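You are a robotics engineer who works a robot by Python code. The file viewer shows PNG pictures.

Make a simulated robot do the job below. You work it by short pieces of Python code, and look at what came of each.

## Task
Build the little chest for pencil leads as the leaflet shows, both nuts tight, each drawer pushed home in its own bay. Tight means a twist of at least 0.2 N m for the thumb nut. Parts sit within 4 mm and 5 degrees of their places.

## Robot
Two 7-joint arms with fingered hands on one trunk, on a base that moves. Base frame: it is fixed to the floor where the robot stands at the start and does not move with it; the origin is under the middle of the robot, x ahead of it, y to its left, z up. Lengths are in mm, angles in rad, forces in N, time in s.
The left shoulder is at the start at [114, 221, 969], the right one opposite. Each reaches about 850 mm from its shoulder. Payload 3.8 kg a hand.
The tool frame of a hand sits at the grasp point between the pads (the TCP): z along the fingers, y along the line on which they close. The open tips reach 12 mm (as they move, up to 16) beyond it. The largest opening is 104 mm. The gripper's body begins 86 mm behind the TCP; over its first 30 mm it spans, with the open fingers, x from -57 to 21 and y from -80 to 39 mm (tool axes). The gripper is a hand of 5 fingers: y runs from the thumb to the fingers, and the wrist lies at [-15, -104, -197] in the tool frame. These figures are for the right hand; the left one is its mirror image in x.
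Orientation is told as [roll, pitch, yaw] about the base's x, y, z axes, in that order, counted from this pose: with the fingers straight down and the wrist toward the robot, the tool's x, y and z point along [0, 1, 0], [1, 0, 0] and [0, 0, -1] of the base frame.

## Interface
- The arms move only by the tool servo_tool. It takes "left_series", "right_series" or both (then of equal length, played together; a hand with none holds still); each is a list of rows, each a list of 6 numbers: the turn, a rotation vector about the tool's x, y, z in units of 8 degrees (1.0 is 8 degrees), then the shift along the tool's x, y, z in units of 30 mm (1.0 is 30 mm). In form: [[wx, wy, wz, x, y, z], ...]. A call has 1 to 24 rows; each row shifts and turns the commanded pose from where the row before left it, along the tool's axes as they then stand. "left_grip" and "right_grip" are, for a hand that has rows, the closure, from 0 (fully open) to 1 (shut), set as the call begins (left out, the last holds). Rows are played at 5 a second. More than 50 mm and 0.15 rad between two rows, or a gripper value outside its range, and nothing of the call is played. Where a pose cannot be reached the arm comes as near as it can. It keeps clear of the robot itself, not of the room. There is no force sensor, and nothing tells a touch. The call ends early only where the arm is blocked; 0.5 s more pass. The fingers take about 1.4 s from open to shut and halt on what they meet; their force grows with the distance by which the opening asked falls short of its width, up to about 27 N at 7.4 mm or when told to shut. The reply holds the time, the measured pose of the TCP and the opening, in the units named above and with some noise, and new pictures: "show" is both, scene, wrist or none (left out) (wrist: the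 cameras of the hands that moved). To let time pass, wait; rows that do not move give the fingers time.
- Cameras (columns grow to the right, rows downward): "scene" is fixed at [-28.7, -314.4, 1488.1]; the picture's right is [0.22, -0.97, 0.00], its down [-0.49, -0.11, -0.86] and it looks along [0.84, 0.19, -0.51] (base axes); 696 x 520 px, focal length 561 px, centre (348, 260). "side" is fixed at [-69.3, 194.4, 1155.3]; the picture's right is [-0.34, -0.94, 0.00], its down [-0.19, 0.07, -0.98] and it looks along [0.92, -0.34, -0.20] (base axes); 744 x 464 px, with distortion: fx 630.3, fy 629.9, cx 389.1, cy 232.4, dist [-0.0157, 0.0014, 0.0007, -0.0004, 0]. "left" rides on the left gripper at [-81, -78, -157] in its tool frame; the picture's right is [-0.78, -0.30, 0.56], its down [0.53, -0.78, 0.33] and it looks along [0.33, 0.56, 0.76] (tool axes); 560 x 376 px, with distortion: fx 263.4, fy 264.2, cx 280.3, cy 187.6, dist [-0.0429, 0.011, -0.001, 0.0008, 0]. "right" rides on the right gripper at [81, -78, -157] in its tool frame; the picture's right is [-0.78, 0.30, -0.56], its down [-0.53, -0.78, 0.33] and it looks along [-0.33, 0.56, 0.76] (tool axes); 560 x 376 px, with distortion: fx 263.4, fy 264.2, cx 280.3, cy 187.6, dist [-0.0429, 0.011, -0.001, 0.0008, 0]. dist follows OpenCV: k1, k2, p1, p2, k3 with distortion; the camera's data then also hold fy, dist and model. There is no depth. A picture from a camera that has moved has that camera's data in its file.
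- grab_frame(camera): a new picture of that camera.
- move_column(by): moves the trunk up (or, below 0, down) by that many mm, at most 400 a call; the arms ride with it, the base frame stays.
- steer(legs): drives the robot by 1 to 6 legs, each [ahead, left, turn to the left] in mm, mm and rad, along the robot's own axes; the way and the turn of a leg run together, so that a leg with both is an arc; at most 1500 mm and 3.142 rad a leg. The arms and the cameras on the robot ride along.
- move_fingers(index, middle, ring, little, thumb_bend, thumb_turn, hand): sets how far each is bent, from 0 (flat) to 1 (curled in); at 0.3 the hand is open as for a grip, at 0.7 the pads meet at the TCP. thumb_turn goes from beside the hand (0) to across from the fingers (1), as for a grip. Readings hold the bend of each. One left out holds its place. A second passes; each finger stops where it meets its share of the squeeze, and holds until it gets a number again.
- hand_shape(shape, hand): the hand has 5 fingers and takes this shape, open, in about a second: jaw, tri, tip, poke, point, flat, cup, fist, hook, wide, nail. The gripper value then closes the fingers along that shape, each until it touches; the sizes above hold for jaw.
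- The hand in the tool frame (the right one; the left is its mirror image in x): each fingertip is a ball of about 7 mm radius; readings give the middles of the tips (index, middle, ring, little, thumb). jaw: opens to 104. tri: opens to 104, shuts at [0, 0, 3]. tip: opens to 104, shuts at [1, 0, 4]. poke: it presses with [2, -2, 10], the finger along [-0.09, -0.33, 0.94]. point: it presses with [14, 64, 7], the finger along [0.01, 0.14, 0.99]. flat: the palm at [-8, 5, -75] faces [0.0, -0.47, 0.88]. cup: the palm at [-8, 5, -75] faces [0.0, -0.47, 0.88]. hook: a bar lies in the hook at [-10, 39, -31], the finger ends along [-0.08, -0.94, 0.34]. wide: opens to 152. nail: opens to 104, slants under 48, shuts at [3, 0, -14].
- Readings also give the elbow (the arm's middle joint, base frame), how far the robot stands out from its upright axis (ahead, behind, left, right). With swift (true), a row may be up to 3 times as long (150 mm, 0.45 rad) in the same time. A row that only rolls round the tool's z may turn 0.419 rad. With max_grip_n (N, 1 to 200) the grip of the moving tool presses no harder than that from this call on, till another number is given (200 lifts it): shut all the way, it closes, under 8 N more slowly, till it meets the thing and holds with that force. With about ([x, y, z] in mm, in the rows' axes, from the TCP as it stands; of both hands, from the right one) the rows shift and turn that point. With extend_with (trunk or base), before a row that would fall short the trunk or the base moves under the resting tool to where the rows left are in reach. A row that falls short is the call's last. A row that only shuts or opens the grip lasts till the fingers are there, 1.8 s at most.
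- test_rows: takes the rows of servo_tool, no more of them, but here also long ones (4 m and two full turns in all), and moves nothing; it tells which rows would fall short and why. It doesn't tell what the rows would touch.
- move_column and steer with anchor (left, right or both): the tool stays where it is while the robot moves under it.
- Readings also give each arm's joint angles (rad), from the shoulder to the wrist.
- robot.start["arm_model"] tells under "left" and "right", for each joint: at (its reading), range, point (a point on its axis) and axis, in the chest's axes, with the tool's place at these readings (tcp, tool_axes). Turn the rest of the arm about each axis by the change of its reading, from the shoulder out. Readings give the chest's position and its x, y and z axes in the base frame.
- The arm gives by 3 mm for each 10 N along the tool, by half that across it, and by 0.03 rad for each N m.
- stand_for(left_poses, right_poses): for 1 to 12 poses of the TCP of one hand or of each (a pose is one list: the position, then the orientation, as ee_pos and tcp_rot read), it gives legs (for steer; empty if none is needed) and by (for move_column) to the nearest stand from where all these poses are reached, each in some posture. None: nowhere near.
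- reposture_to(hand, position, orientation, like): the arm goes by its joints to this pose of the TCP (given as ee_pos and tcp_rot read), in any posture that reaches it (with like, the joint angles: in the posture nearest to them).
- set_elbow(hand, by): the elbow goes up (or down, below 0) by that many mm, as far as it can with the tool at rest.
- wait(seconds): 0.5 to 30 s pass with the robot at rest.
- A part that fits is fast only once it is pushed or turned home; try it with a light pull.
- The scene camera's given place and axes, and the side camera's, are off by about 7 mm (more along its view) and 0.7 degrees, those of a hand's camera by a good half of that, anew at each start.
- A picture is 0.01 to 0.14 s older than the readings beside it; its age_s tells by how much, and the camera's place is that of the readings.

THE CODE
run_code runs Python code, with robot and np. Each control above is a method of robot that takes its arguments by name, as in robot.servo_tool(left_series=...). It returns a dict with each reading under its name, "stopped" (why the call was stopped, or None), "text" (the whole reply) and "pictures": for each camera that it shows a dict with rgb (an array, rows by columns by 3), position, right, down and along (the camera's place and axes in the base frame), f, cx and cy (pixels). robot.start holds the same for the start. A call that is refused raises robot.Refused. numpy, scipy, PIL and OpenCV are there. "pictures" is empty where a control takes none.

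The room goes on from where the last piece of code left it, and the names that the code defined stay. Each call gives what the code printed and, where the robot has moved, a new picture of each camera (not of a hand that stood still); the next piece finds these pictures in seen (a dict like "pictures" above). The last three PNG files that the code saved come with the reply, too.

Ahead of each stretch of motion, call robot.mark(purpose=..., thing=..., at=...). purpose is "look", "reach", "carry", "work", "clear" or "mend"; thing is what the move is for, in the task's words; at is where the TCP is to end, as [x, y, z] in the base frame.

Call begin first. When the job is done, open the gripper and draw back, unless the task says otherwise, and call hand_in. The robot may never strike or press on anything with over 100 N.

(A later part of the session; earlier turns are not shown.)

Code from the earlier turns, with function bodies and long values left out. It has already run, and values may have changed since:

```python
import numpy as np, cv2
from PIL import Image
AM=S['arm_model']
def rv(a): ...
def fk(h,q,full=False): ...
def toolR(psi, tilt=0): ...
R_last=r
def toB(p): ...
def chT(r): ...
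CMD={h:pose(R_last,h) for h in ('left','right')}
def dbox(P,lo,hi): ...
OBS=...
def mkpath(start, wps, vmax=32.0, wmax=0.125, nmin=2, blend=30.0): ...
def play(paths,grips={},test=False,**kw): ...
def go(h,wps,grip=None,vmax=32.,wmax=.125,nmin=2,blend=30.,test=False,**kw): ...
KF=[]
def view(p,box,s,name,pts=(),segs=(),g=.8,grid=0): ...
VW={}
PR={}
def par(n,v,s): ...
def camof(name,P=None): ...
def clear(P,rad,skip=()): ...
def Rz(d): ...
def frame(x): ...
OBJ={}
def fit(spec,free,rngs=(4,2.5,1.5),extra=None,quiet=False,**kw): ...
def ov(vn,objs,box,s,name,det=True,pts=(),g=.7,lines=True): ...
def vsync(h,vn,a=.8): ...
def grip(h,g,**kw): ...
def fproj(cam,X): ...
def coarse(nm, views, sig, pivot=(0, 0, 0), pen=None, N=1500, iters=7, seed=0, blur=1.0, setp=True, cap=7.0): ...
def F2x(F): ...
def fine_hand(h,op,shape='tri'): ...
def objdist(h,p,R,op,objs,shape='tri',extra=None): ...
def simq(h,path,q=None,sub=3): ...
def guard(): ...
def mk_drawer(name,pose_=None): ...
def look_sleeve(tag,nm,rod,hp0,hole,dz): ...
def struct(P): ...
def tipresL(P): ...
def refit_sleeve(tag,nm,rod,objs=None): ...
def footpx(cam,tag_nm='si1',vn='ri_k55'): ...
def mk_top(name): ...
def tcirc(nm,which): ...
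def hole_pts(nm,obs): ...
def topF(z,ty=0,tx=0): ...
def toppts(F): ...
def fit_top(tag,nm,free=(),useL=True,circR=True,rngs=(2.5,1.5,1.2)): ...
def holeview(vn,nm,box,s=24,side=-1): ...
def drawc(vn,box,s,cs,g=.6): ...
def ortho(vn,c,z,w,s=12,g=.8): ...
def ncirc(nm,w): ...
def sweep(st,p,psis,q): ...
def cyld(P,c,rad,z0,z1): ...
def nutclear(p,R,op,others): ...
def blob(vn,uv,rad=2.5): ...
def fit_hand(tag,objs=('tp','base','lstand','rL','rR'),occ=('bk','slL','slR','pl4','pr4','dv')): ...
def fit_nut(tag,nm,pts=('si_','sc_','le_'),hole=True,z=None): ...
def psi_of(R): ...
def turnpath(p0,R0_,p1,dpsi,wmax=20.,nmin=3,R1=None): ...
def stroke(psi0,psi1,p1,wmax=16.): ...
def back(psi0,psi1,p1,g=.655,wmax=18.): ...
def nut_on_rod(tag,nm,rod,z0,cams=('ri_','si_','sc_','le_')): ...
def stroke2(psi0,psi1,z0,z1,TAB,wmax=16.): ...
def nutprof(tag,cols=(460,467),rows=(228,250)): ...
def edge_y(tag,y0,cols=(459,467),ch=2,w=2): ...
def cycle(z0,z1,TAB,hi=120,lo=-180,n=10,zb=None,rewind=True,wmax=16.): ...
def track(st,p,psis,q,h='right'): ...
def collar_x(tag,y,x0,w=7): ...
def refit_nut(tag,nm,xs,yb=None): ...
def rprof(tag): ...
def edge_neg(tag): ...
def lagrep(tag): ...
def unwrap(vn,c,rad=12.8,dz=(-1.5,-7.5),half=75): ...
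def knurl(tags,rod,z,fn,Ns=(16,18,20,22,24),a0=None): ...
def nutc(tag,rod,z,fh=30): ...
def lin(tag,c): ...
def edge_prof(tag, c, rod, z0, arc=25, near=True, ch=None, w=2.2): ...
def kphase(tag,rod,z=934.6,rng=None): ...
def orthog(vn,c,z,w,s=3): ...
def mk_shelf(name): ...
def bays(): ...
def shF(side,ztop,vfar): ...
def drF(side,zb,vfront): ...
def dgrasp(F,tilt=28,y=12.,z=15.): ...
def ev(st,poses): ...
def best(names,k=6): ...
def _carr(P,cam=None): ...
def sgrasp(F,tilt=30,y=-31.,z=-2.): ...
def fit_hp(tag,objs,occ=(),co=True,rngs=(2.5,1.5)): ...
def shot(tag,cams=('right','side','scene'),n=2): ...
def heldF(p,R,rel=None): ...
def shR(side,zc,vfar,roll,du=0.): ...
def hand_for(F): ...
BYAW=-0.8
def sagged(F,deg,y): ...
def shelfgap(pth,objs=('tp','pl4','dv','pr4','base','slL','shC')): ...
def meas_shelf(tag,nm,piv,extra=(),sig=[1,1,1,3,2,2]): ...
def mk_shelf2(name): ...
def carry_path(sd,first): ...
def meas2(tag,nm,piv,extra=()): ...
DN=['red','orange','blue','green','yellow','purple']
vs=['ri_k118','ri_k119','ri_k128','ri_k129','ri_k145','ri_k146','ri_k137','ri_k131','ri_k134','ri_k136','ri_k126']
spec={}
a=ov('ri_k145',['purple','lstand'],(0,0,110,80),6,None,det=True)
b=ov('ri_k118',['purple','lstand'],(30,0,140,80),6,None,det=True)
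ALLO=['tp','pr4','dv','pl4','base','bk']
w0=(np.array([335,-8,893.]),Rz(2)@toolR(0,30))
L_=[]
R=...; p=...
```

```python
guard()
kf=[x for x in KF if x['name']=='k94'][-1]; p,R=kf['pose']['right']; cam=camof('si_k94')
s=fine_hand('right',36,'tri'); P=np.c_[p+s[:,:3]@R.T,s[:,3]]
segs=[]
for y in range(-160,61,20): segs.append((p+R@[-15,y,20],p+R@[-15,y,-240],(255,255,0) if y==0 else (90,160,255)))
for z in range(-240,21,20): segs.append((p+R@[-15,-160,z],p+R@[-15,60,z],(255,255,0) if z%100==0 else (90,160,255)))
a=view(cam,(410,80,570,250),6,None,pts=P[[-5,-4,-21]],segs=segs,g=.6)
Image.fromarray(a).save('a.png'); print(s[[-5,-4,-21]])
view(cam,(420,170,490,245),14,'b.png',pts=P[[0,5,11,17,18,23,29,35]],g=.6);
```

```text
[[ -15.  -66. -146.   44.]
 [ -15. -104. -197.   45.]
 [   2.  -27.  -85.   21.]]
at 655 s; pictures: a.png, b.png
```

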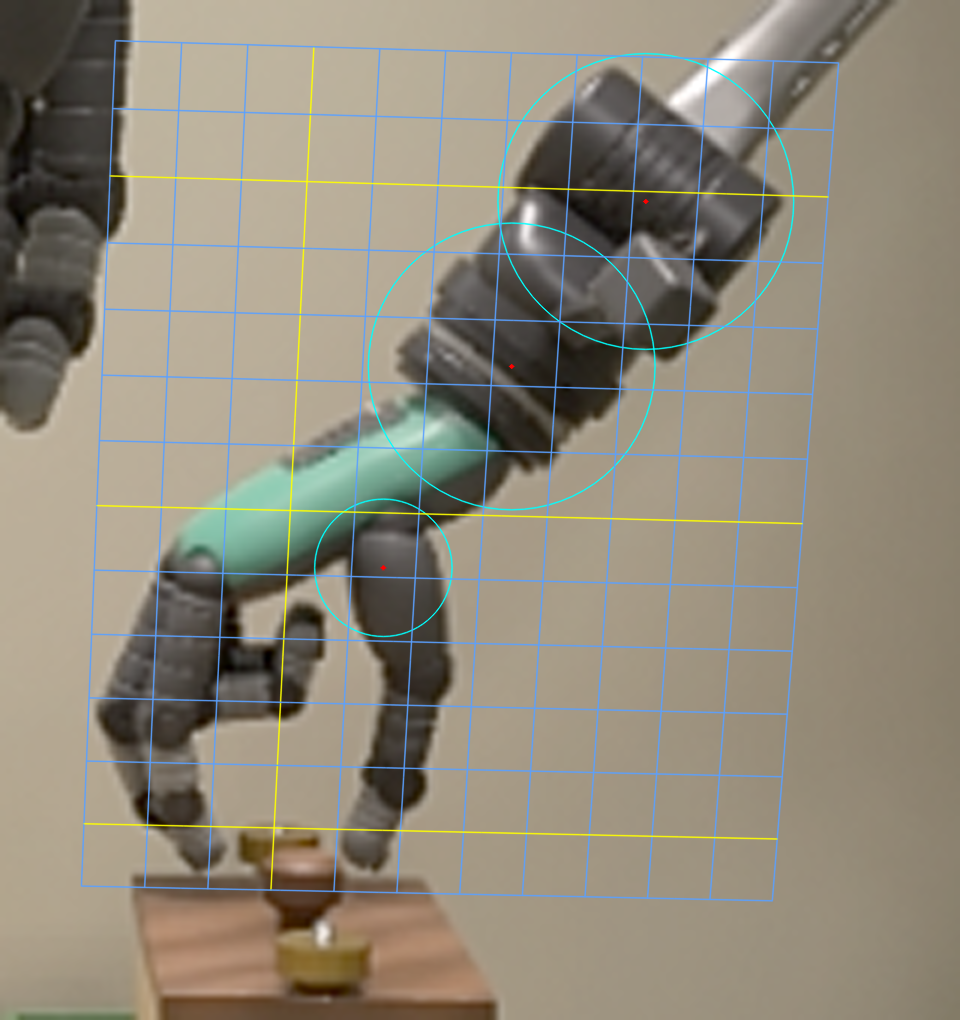

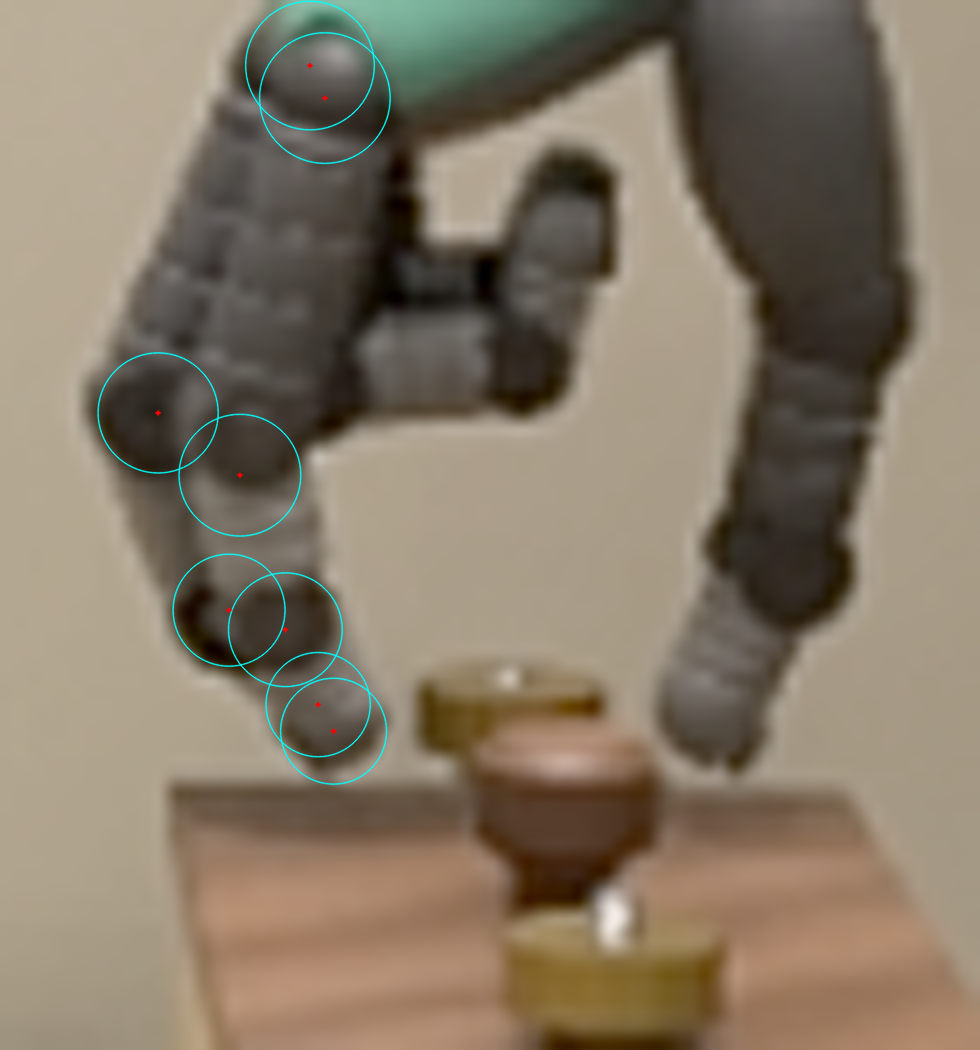

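```python
guard()
def hand2(op,shape):
    s=fine_hand('right',op,shape); s=np.delete(s,-5,0)
    return np.r_[s,[[-15,-58,-136,30],[-15,-66,-146,31],[-15,-76,-158,33],[-15,-88,-172,38],[-15,-104,-197,50]]]
CYL={'nutL':(222,80,922,935,16),'nutR':(362.3,78,922,935,16),'rodL':(222,80,935,945,4),'rodR':(362.3,78,935,945,4),'knob':(291.5,78,922,946,14),'slR':(362.3,78,818,914,7)}
def od2(p,R,op,objs,shape='tri',lim=25):
    s=hand2(op,shape); P=p+s[:,:3]@R.T; out={}
    for n in objs:
        (a,Ro),_,sol=OBJ[n](PR,camof('sd0')); L=(P-a)@Ro; out[n]=min(float((dbox(L,lo,hi)-s[:,3]).min()) for lo,hi in sol)
    for n,(cu,cv,z0,z1,r_) in CYL.items():
        dr=np.maximum(np.hypot(P[:,0]-cu,P[:,1]-cv)-r_,0); dz=np.maximum(np.maximum(z0-P[:,2],P[:,2]-z1),0); out[n]=float((np.hypot(dr,dz)-s[:,3]).min())
    for k_,v in clear(P,s[:,3],('rack','rodL','rodR','chest')).items(): out[k_]=v
    return {k_:round(v,1) for k_,v in out.items() if v<lim}
def pd2(path,op,objs,shape='tri',lim=25):
    w={}
    for i,(p,R) in enumerate(path):
        for k_,v in od2(p,R,op,objs,shape,lim).items():
            if v<w.get(k_,(1e9,))[0]: w[k_]=(v,i)
    return w
def dgr(F,tilt,y,z,roll=0.,du=0.):
    R=F[1]@rv([0,np.radians(roll),0])@toolR(0,tilt); return F[0]+F[1]@[du,y,z]-R@[0,0,3.6],R
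for n in ('red','yellow'):
    for tl,ro in ((16,0),(16,4),(12,4),(22,0),(22,4),(12,7)):
        g=dgr(frame(PR[n]),tl,13,14.5,ro)
        print(n,tl,ro,od2(*g,54,ALLO+[m for m in DN[:5] if m!=n],'tri'),ev((66,-353,88,1290),[g]))
for tl in (16,22,28):
  for op,du in ((46,0),(54,-4),(60,-7)):
    g=dgr(frame(PR['orange']),tl,27,17,0,du); print('orange tip',tl,op,od2(*g,op,ALLO+['orange','blue','red'],'tip'))
```

```text
red 16 0 {'tp': 18.1, 'blue': 16.8, 'green': 21.0, 'nutR': 7.8, 'rodR': 5.2, 'table': 4.9} (0.3, 485)
red 16 4 {'blue': 15.1, 'green': 18.8, 'nutR': 18.3, 'rodR': 16.7, 'table': 2.5} (0.3, 492)
red 12 4 {'blue': 19.5, 'green': 19.3, 'nutR': 23.6, 'rodR': 22.5, 'table': 3.2} (0.3, 485)
red 22 0 {'tp': 14.4, 'orange': 21.8, 'blue': 10.3, 'green': 20.5, 'nutR': 1.3, 'rodR': -0.7, 'slR': 23.4, 'table': 3.9} (0.3, 493)
red 22 4 {'tp': 24.6, 'orange': 23.3, 'blue': 8.5, 'green': 18.3, 'nutR': 11.7, 'rodR': 11.0, 'table': 1.6} (0.3, 499)
red 12 7 {'blue': 18.1, 'green': 17.5, 'table': 1.4} (0.3, 490)
yellow 16 0 {'tp': 10.2, 'bk': 21.6, 'nutR': 20.7, 'rodR': 22.3, 'table': 5.5} (0.14, 477)
yellow 16 4 {'tp': 19.8, 'table': 3.1} (0.09, 472)
yellow 12 4 {'tp': 20.9, 'table': 3.8} (0.27, 459)
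yellow 22 0 {'tp': 9.3, 'nutR': 22.6, 'table': 4.5} (0.04, 443)
yellow 22 4 {'tp': 18.3, 'table': 2.2} (-1, 0)
yellow 12 7 {'table': 2.0} (0.2, 465)
orange tip 16 46 {'tp': 8.3, 'base': 17.9, 'orange': 0.9, 'blue': -1.1, 'table': 12.2}
orange tip 16 54 {'tp': 7.2, 'base': 10.6, 'orange': 0.9, 'blue': -0.6, 'nutR': 23.4, 'slR': 22.4, 'table': 12.2}
orange tip 16 60 {'tp': 4.4, 'base': 4.7, 'orange': 0.9, 'blue': -0.2, 'nutR': 21.6, 'slR': 18.4, 'table': 12.2}
orange tip 22 46 {'tp': 12.4, 'base': 17.9, 'orange': 0.9, 'blue': -1.1, 'table': 12.3}
orange tip 22 54 {'tp': 8.7, 'base': 10.5, 'orange': 0.9, 'blue': -0.6, 'slR': 23.3, 'table': 12.3}
orange tip 22 60 {'tp': 6.1, 'base': 4.7, 'orange': 0.9, 'blue': -0.2, 'slR': 18.5, 'table': 12.3}
orange tip 28 46 {'tp': 16.1, 'base': 17.7, 'orange': 0.9, 'blue': -1.1, 'table': 12.5}
orange tip 28 54 {'tp': 12.8, 'base': 10.4, 'orange': 0.9, 'blue': -0.6, 'slR': 23.3, 'table': 12.5}
orange tip 28 60 {'tp': 10.5, 'base': 4.7, 'orange': 0.9, 'blue': -0.2, 'slR': 18.5, 'table': 12.5}
at 655 s; pictures: none, as the robot has not moved
```

```python
guard()
def knob_segs(F,kn):
    x0,z0,r1,y1,y2=kn; sg=[]; an=np.radians(np.arange(0,361,30))
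    for y in (y1,y2):
        c=[F[0]+F[1]@[x0+r1*np.cos(t),-y,z0+r1*np.sin(t)] for t in an]; sg+=[(c[i],c[i+1]) for i in range(12)]
    return sg
KN=[10.5,11.5,6.,7.,16.5]
ims=[]
for vn,n in (('ri_k146','red'),('ri_k146','blue'),('ri_k128','orange'),('ri_k150','orange'),('si_k146','red'),('sc_k118','orange')):
    cam=camof(vn); F=frame(PR[n]); c=fproj(cam,F[0]+F[1]@[10,-8,11]).round().astype(int); w=20 if vn[0]=='r' else 10
    ims.append(view(cam,(c[0]-w,c[1]-w,c[0]+w,c[1]+w),200//w,None,segs=knob_segs(F,KN),g=.7))
Image.fromarray(np.vstack([np.hstack(ims[:3]),np.hstack(ims[3:])])).save('a.png')
```

```text
at 655 s; pictures: a.png
```

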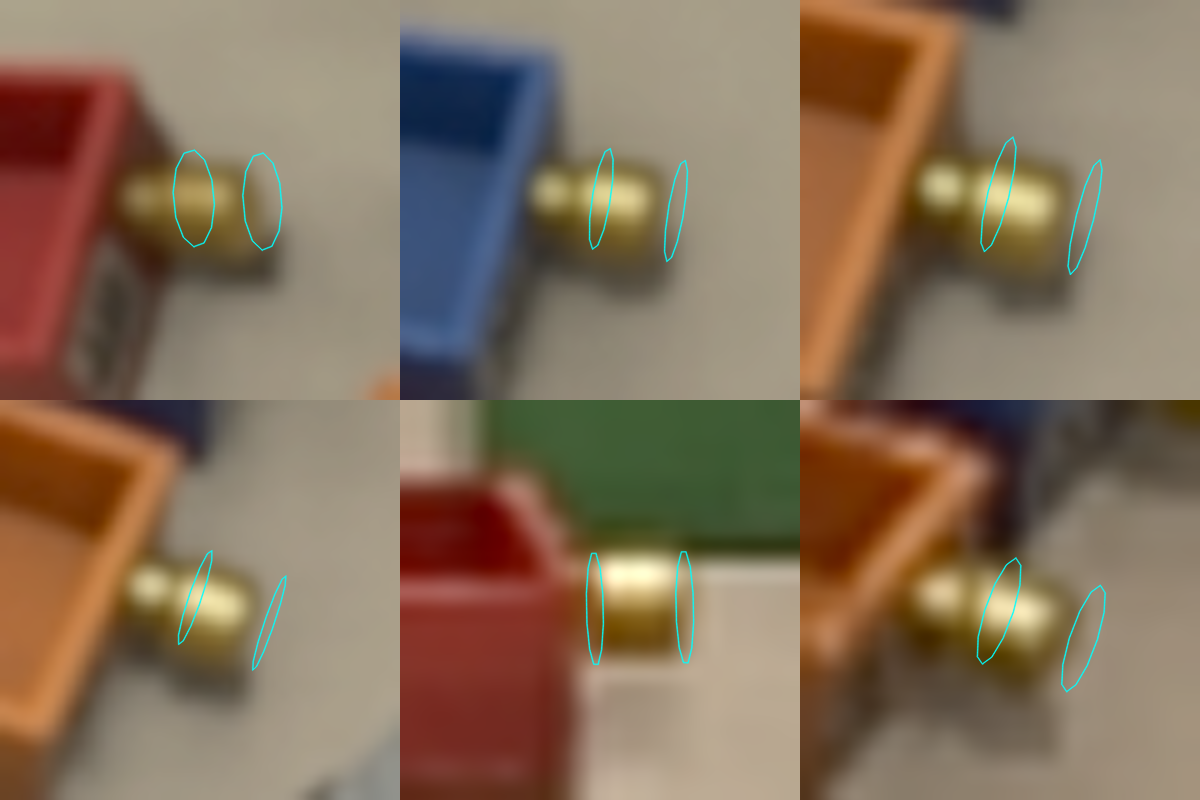

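```python
guard()
KN=[8.7,11.5,6.,6.,15.]
gR=dgr(frame(PR['red']),17,28,16,2); hov=(gR[0]+[0,0,20],gR[1])
pth=mkpath(CMD['right'],[(np.array([450,-2,885.]),Rz(3)@toolR(0,22)),(np.array([470,130,868.]),gR[1]),hov],vmax=30,blend=35)
print(gR[0],len(pth),pd2(pth+[gR],55,ALLO+DN[:5],'tip'))
play({'right':pth+[gR]},test=True)
for vf in (-2,2,6): print(vf,od2(*dgr(drF(-1,819.5,vf),17,28,16,2),42,ALLO,'tip'))
```

```text
[467.25 175.47 820.88] 12 {'red': (5.4, 12), 'tp': (22.5, 12), 'blue': (24.5, 12), 'nutR': (16.1, 12), 'rodR': (14.3, 12), 'table': (8.2, 12)}
every row is in reach
right fingertips at the last pose, as now bent (base frame): [[1116.0, -269.0, 819.0], [1096.0, -289.0, 866.0], [1089.0, -305.0, 868.0], [1084.0, -317.0, 871.0], [1091.0, -264.0, 820.0]]
-2 {'tp': 9.0, 'dv': 8.1, 'pl4': 9.4, 'base': 9.0}
2 {'tp': 5.0, 'dv': 4.1, 'pl4': 5.4, 'base': 8.8}
6 {'tp': 1.0, 'dv': 0.1, 'pl4': 1.4, 'base': 8.8}
at 655 s; pictures: scene, side
```

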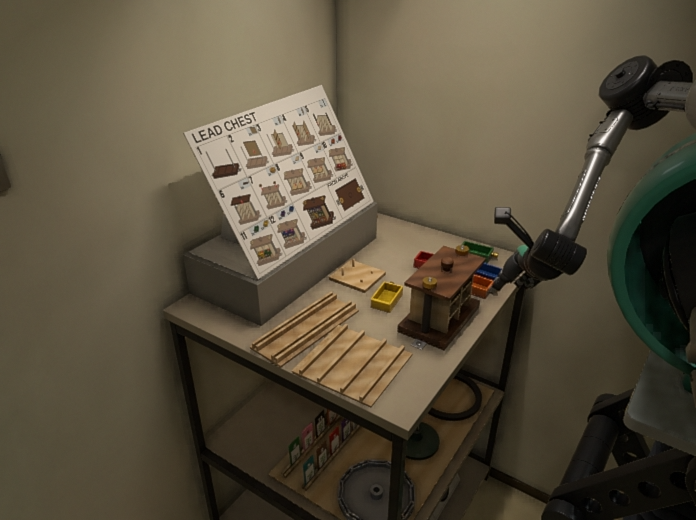

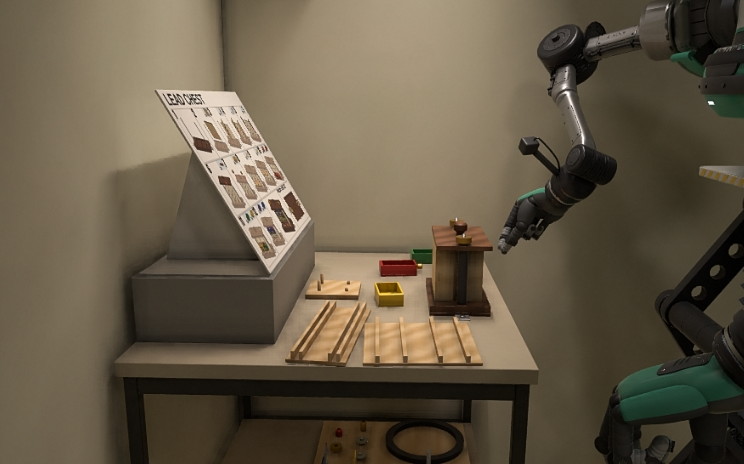

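```python
guard()
print(OBS)
```

```text
{'table': ((0, -8, 760), (630, 576, 801.0)), 'stand': ((76, 366, 801.0), (514, 570, 900)), 'rwall': ((655, -2000, 0), (900, 900, 3000)), 'bwall': ((-2000, 585, 0), (900, 900, 3000)), 'lamp': ((570, 270, 1450), (660, 520, 1570)), 'rack': ((5, 232, 801.0), (236, 340, 820)), 'rodL': ((215, 75, 801.0), (223, 83, 940)), 'rodR': ((355, 73, 801.0), (363, 81, 940)), 'chest': ((208, 31, 801.0), (376, 126, 944))}
at 655 s; pictures: none, as the robot has not moved
```

```python
guard()
def elbows(path,h='right'):
    c0,Rc=chT(R_last); Q=simq(h,path); out=[]
    for q in Q:
        ps=c0+fk(h,q[:7],True)[2]@Rc.T; S_,E_,W_=ps[1],ps[3],ps[5]; ax_=(W_-S_)/np.linalg.norm(W_-S_); c_=S_+((E_-S_)@ax_)*ax_; r_=np.linalg.norm(E_-c_)
        out.append((E_.round(0),round(c_[0]+r_*np.sqrt(1-ax_[0]**2)),round(float(min(np.r_[q[:7]-AM[h]['lo'],AM[h]['hi']-q[:7]])),2)))
    return out
for e in elbows(pth+[gR]): print(e)
```

```text
(array([ 514., -156., 1248.]), 535, 0.18)
(array([ 530., -175., 1258.]), 547, 0.16)
(array([ 544., -198., 1266.]), 558, 0.15)
(array([ 554., -217., 1271.]), 564, 0.14)
(array([ 556., -220., 1275.]), 565, 0.14)
(array([ 551., -210., 1277.]), 561, 0.17)
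(array([ 542., -193., 1278.]), 555, 0.19)
(array([ 532., -176., 1277.]), 546, 0.22)
(array([ 519., -159., 1273.]), 535, 0.24)
(array([ 503., -141., 1266.]), 521, 0.27)
(array([ 491., -129., 1257.]), 509, 0.28)
(array([ 484., -124., 1253.]), 503, 0.29)
(array([ 476., -119., 1240.]), 495, 0.29)
at 655 s; pictures: none, as the robot has not moved
```

```python
guard()
robot.mark(purpose='reach',thing='red drawer',at=toB(gR[0]))
play({'right':pth},{'right':.45})
k=shot('k151')
pv,Rv=fit_hp('k151',['red','green','blue','purple','lstand'],[])
F=frame(PR['red']); tips=pv+k['tips']['right'][[0,4]]@Rv.T
print((tips-F[0])@F[1])
ov('ri_k151',['red','green','blue','purple','lstand'],(0,0,560,376),2,'a.png')
ov('si_k151',['red','yellow','tp'],(350,160,510,310),6,'b.png');
```

```text
right t 657.5 pos [467.02 174.61 842.6 ] err [-0.23 -0.85  1.72] rot err deg [ 0.62 -0.59 -0.16] w 55.6 q [1.403, 0.838, -2.073, 1.422, -2.389, 1.127, -0.564] elbow [ 496.49 -139.78 1229.3 ] chest [  64.33 -370.22 1288.  ]  
hp coarse [ 1.   -0.55 -0.62 -0.22  0.    0.12] 100.3 from 88.1
hp_ri_k151 [ 1.06 -0.54 -1.36 -0.16 -0.05  0.2 ] +- [0.11 0.08 0.31 0.06 0.1  0.04]
   ri_k151 264 0.78
vis [467.96 174.56 841.49] d [ 0.71 -0.91  0.61] rot [ 0.51 -0.63  0.16]
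[[ 36.01  26.82  35.18]
 [-35.65  26.66  38.  ]]
at 658 s; pictures: scene, right, side, a.png, b.png
```

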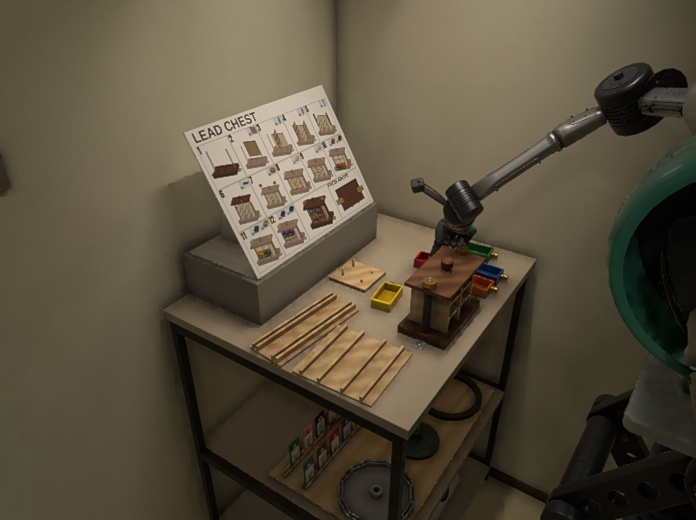

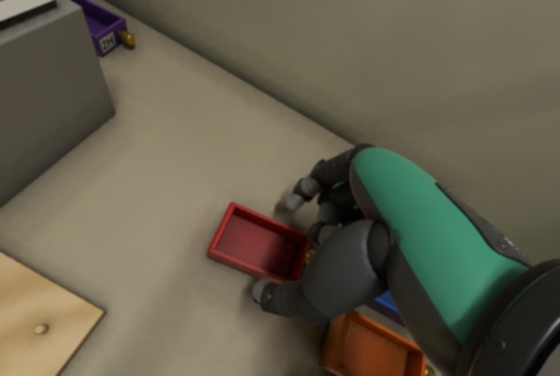

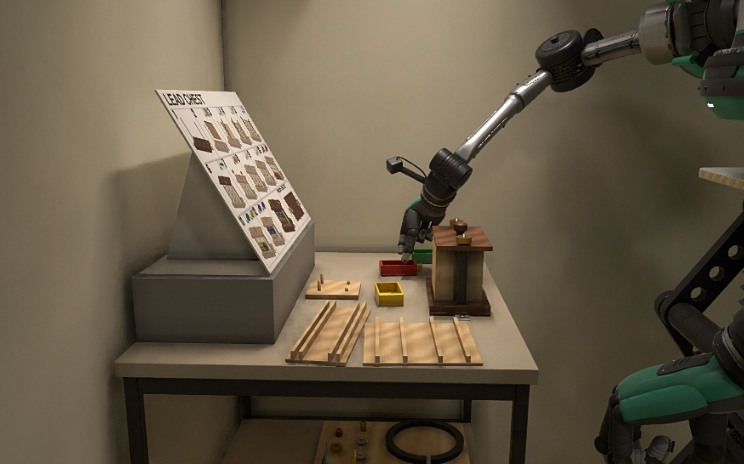

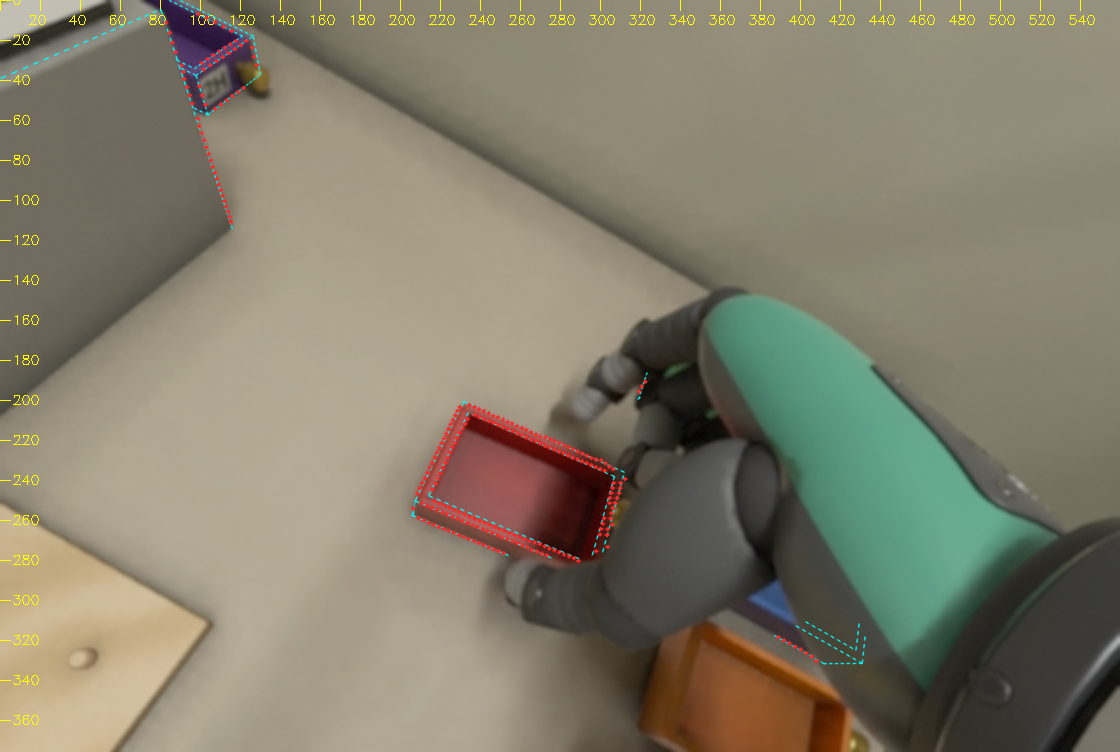

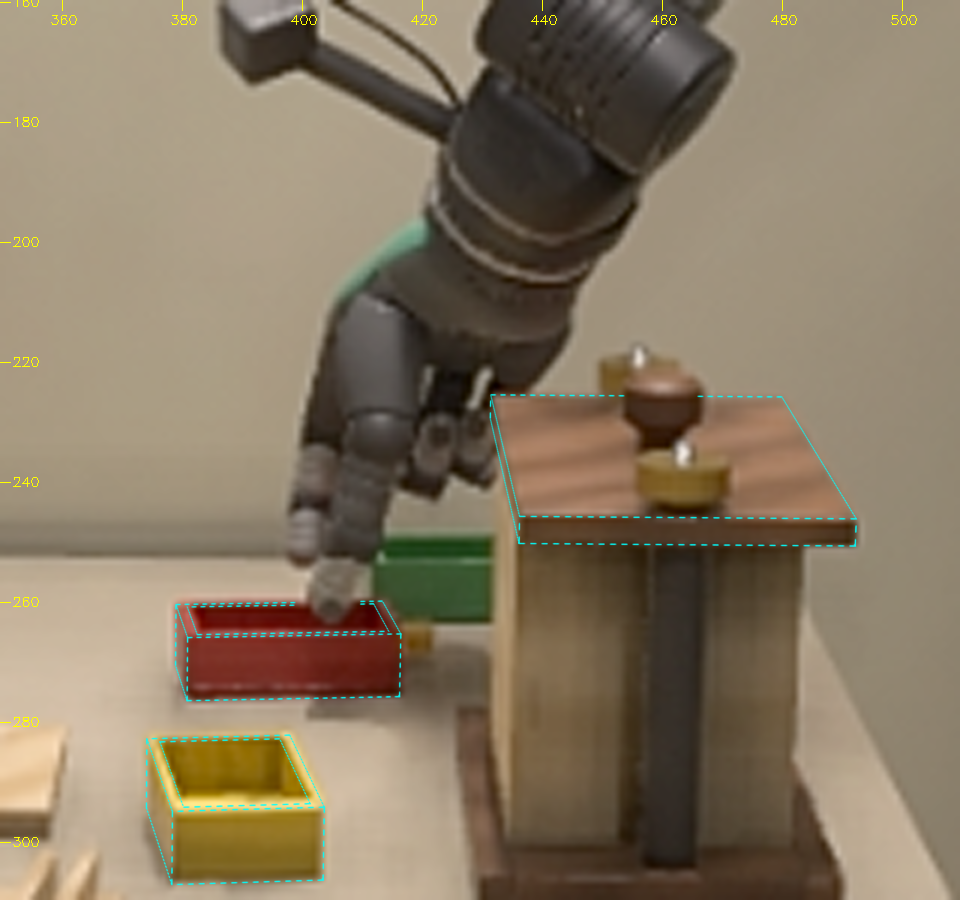

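```python
guard()
vsync('right','ri_k151',.8)
go('right',[(gR[0]+[0,.3,-.3],gR[1])],vmax=11)
grip('right',1.0,max_grip_n=14)
k=shot('k152',cams=('right','side'),n=1)
pv,Rv=fit_hp('k152',['red','blue','orange','purple','lstand'],[],co=False)
F=frame(PR['red']); print((pv+k['tips']['right'][[0,4]]@Rv.T-F[0])@F[1])
REL=(Rv.T@(F[0]-pv),Rv.T@F[1])
robot.mark(purpose='carry',thing='red drawer',at=toB(hand_for(drF(-1,819.3,1))[0]))
go('right',[(CMD['right'][0]+[2,-4,38],CMD['right'][1])],vmax=13)
k=shot('k153',cams=('right','side'),n=1)
pv,Rv=fit_hp('k153',['blue','orange','green','purple','lstand','tp'],[])
OBJ['d1']=mk_drawer('d1'); par('d1',F2x(heldF(pv,Rv)),[2,2,2,6,3,3]); print(PR['d1'])
coarse('d1',{'ri_k153':[],'si_k153':['tp','bk']},[1,1,1,5,2,2],pivot=(0,28,16))
fit({'ri_k153':(['d1'],[]),'si_k153':(['d1'],['tp','bk'])},['d1'],rngs=(2,1.5))
F=frame(PR['d1']); print((pv+k['tips']['right'][[0,4]]@Rv.T-F[0])@F[1])
ov('ri_k153',['d1'],(180,170,340,310),6,'a.png')
ov('si_k153',['d1'],(360,215,450,285),11,'b.png');
```

```text
right t 659.7 pos [467.12 174.65 821.9 ] err [-0.13 -1.12  1.32] rot err deg [ 0.01  0.21 -0.14] w 55.6 q [1.36, 0.789, -2.089, 1.337, -2.37, 1.07, -0.557] elbow [ 485.57 -132.54 1223.3 ] chest [  64.53 -370.46 1291.7 ]  
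grip 38.0 [ -0.3  26.6   3.4  -8.7  -3.4 -52.6   0.5 -27.6   3.2] 
hp_ri_k152 [ 0.77  0.13  0.14 -0.48  0.06  0.4 ] +- [0.09 0.07 0.18 0.06 0.11 0.04]
   ri_k152 227 0.95
vis [468.13 175.14 822.34] d [ 0.88 -0.63  1.76] rot [-0.45  0.16  0.37]
[[ 27.4   27.37  16.53]
 [-26.74  27.74  19.04]]
right t 663.1 pos [469.7  172.31 861.7 ] err [0.45 0.54 3.12] rot err deg [ 0.02  0.09 -0.03] w 38.0 q [1.442, 0.873, -2.075, 1.464, -2.36, 1.14, -0.595] elbow [ 504.96 -144.72 1242.6 ] chest [  64.55 -370.24 1291.6 ]  
hp coarse [-1.08 -1.34 -0.62 -0.21 -0.01  0.15] 89.3 from 71.6
hp_ri_k153 [-1.08 -0.95 -1.03 -0.25 -0.06  0.14] +- [0.09 0.23 0.21 0.06 0.11 0.04]
   ri_k153 177 0.93
vis [468.67 171.38 860.57] d [-0.58 -0.39  1.99] rot [-0.24  0.09  0.11]
[470.58 144.98 839.59   0.19  -0.05   6.17]
coarse d1 [-0.04 -0.11  0.27 -0.24 -0.75  0.95] 93.2 from 90.3
d1 [470.61 145.04 840.47   0.38  -0.26   6.95] +- [0.24 0.21 0.4  0.54 0.36 0.26]
   ri_k153 163 0.97   si_k153 17 0.43
[[ 27.79  26.99  15.47]
 [-26.34  28.1   18.16]]
at 664 s; pictures: scene, right, side, a.png, b.png
```

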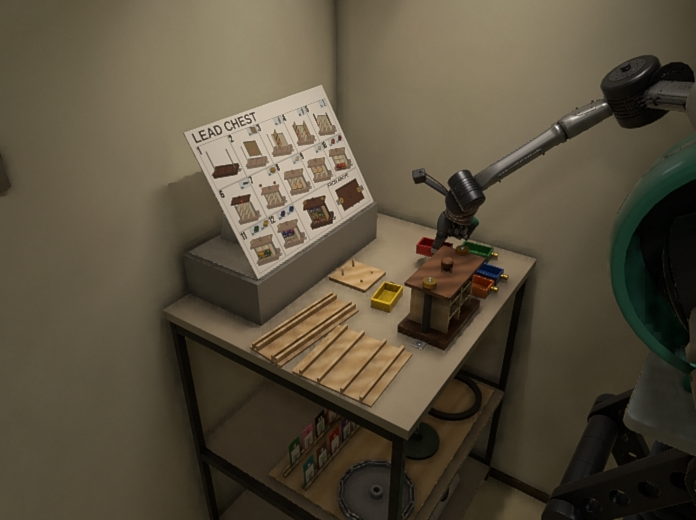

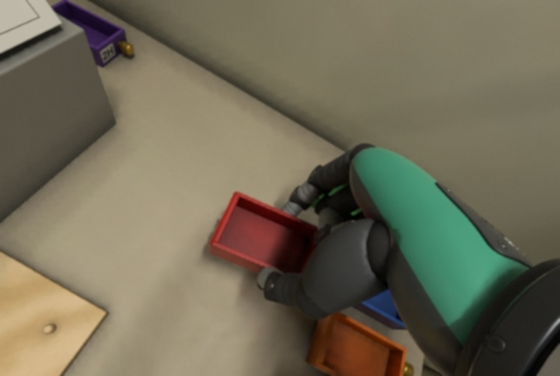

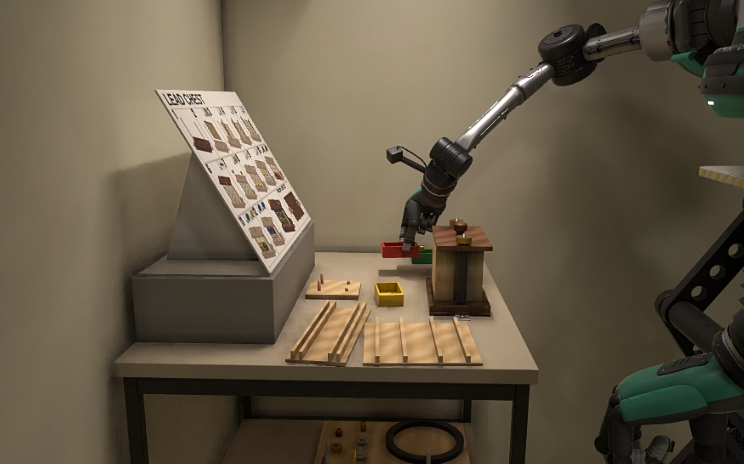

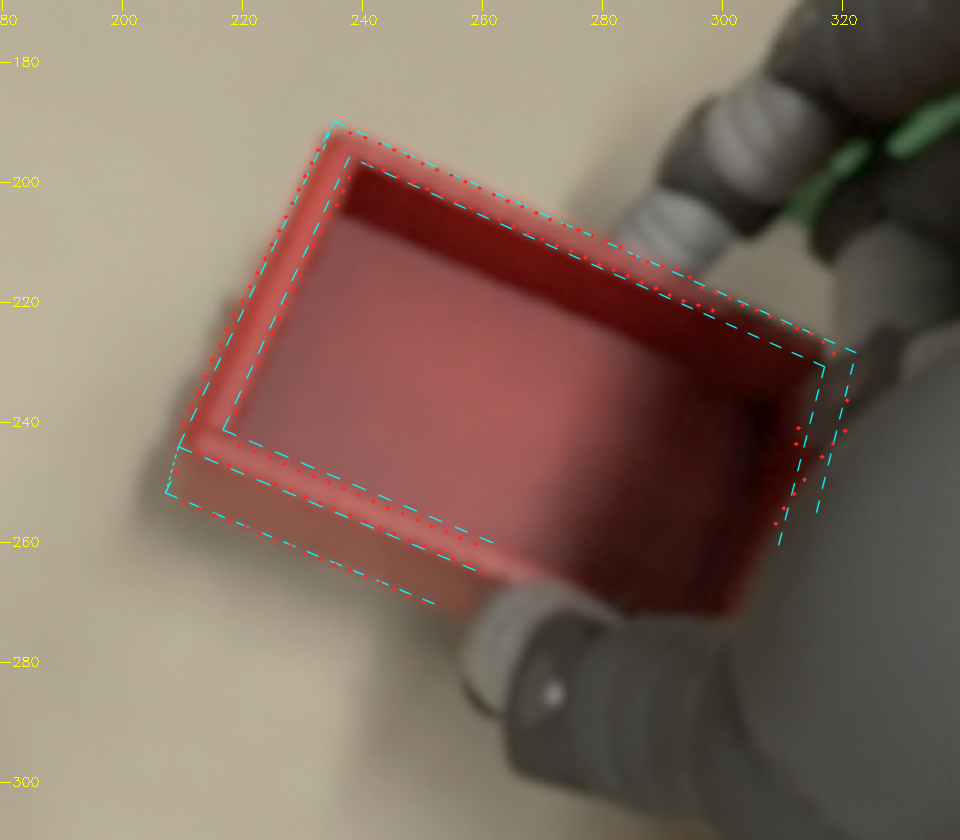

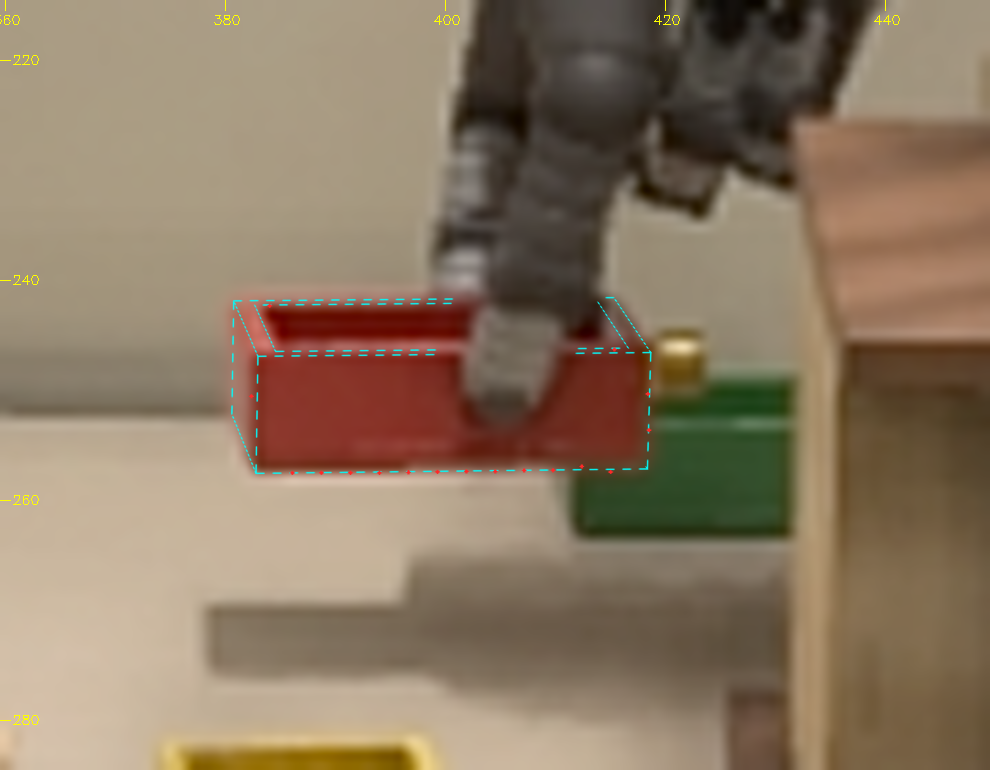

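```python
guard()
UR={-1:(288.0,42.3),1:(339.8,41.0)}; UL={-1:(242.3,42.7),1:(294.2,42.3)}
DW,DL,DH=44.1,72.8,22.1
def drY(side,zb,du,dep,yaw,pitch=0.):
    R=Rz(BYAW+yaw)@rv([np.radians(pitch),0,0]); c=np.array([UR[side][0],UR[side][1],zb])+Rz(BYAW)@[du,dep,0]
    return c-R@[DW/2,DL,0],R
def drC(side,zb,dep):
    return drY(side,zb,-(UR[side][0]-UL[side][0]-DW)/2,dep,0)
def dgap(pth,objs):
    out={}
    L=np.array([[x,y,z] for x in np.linspace(-22,22,7) for y in np.linspace(0,DL,11) for z in (0,11,22)]+[[8.7,-15,z] for z in (5.5,17.5)])
    for i,(p,R) in enumerate(pth):
        F=heldF(p,R); P=F[0]+L@F[1].T
        for n in objs:
            (a_,Ro),_,sol=OBJ[n](PR,camof('sd0')); d=min(float(dbox((P-a_)@Ro,lo,hi).min()) for lo,hi in sol)
            if d<out.get(n,(1e9,))[0]: out[n]=(round(d,1),i)
    return {k_:v for k_,v in out.items() if v[0]<40}
F=frame(PR['d1']); REL=(Rv.T@(F[0]-pv),Rv.T@F[1]); vsync('right','ri_k153',.5)
a=hand_for(drY(-1,822,-2,-5,7)); p,R=CMD['right']
pth=mkpath(CMD['right'],[(np.array([458,10,860.]),a[1]),(np.array([420,-32,854.]),a[1]),(np.array([a[0][0]+10,-28,a[0][2]+2]),a[1]),a],vmax=24,blend=25)
print(a[0],len(pth),dgap(pth,ALLO+['orange','blue','green']),pd2(pth,40,ALLO+['orange','blue','green'],'tip'))
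c=hand_for(drC(-1,819.2,32)); print(c[0],od2(*c,40,ALLO,'tip'))
play({'right':pth+[c]},test=True); print(max(e[1] for e in elbows(pth)))
```

```text
[270.35 -10.92 841.93] 18 {'pr4': (22.1, 13), 'dv': (5.2, 17), 'pl4': (10.0, 17), 'base': (3.2, 17), 'orange': (11.5, 8), 'blue': (14.4, 7)} {'blue': (23.8, 3)}
[266.3   28.32 839.13] {'tp': 4.6, 'dv': 5.0, 'pl4': 5.9, 'base': 8.8}
every row is in reach
right fingertips at the last pose, as now bent (base frame): [[888.0, -343.0, 834.0], [855.0, -357.0, 892.0], [847.0, -374.0, 895.0], [841.0, -385.0, 896.0], [838.0, -323.0, 837.0]]
563
at 664 s; pictures: scene, side
```

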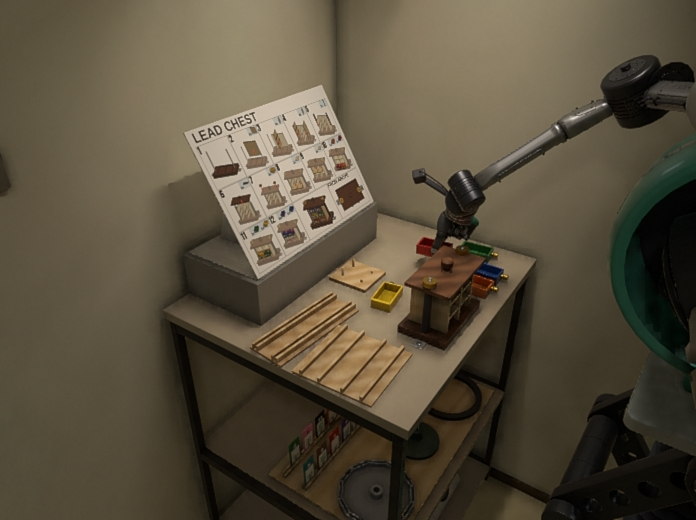

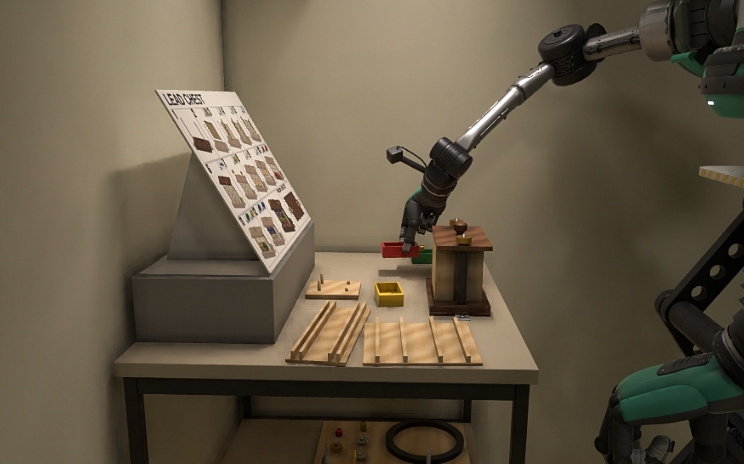

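```python
guard()
play({'right':pth})
SHS=['s_LL','s_LR','s_UL','s_UR']
def dcorners(F,side):
    out=[]
    for x,ref in ((-DW/2,UL[side]),(DW/2,UR[side])):
        for z in (0,DH):
            c=F[0]+F[1]@[x,DL,z]; e=Rz(-BYAW)@(c-[ref[0],ref[1],0]); out.append(e)
    print('far corners (du,depth,z) Lbot',out[0].round(2),'Ltop',out[1].round(2),'Rbot',out[2].round(2),'Rtop',out[3].round(2)); return out
def measd(tag,nm,side,piv,refs,co=True,n=2,box=(150,150,350,330),sig=[1.5,1.5,.7,3,.7,1.5]):
    k=shot(tag,n=n)
    OBJ[nm]=mk_drawer(nm); par(nm,F2x(heldF(*k['pose']['right'])),sig)
    pv,Rv=fit_hp(tag,['base','tp','dv','pl4','pr4']+list(refs),['slL','bk',nm]+SHS)
    par(nm,F2x(heldF(pv,Rv)),sig); print('pred',PR[nm])
    occ=['tp','pl4','dv','pr4']+SHS
    if co: coarse(nm,{'ri_'+tag:occ,'si_'+tag:occ},[.6,.6,.4,2,.6,1],pivot=(0,piv,16))
    fit({'ri_'+tag:([nm],occ),'si_'+tag:([nm],occ),'sc_'+tag:([nm],occ)},[nm],rngs=(2,1.5))
    F=frame(PR[nm]); print('tips',(((pv+k['tips']['right'][[0,4]]@Rv.T)-F[0])@F[1]).ravel()); dcorners(F,side)
    ov('ri_'+tag,['base','tp','dv','pl4','pr4',nm],box,5,'a.png',g=.55)
    c=fproj(camof('si_'+tag),F[0]+F[1]@[0,45,11]).round().astype(int)
    ov('si_'+tag,[nm,'base','tp','pl4'],(c[0]-40,c[1]-35,c[0]+45,c[1]+30),12,'b.png')
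    return pv,Rv
pv,Rv=measd('k154','d2',-1,27.5,['orange','blue','green'])
```

```text
right t 667.6 pos [269.31  -9.59 841.  ] err [-1.04  1.33 -0.93] rot err deg [ 0.25 -0.03  0.23] w 38.2 q [1.258, 0.698, -2.073, 2.051, -2.51, 1.689, 0.019] elbow [ 464.85 -126.52 1191.9 ] chest [  65.57 -370.39 1288.2 ]  
hp coarse [ 1.34 -0.63  1.43 -0.03  0.15 -0.16] 253.0 from 173.4
hp_ri_k154 [ 1.52 -0.16  1.03  0.06  0.   -0.15] +- [0.08 0.08 0.13 0.06 0.04 0.04]
   ri_k154 293 0.7
vis [270.7   -9.54 842.53] d [0.35 1.38 0.61] rot [ 0.3  -0.03  0.07]
pred [272.26 -35.94 822.47   0.3   -0.06   6.27]
coarse d2 [ 0.22 -0.19  0.06  1.52  0.27  0.03] 74.4 from 71.4
d2 [272.52 -36.9  821.82   0.39   0.1    5.53] +- [0.24 0.19 0.31 0.44 0.31 0.26]
   ri_k154 144 0.75   si_k154 26 0.92   sc_k154 18 1.1
tips [ 27.23  28.36  16.14 -25.79  29.22  19.29]
far corners (du,depth,z) Lbot [  1.39  -9.25 822.35] Ltop [  1.45  -9.39 844.45] Rbot [ -0.48  -4.62 822.27] Rtop [ -0.42  -4.77 844.37]
at 669 s; pictures: scene, right, side, a.png, b.png
```

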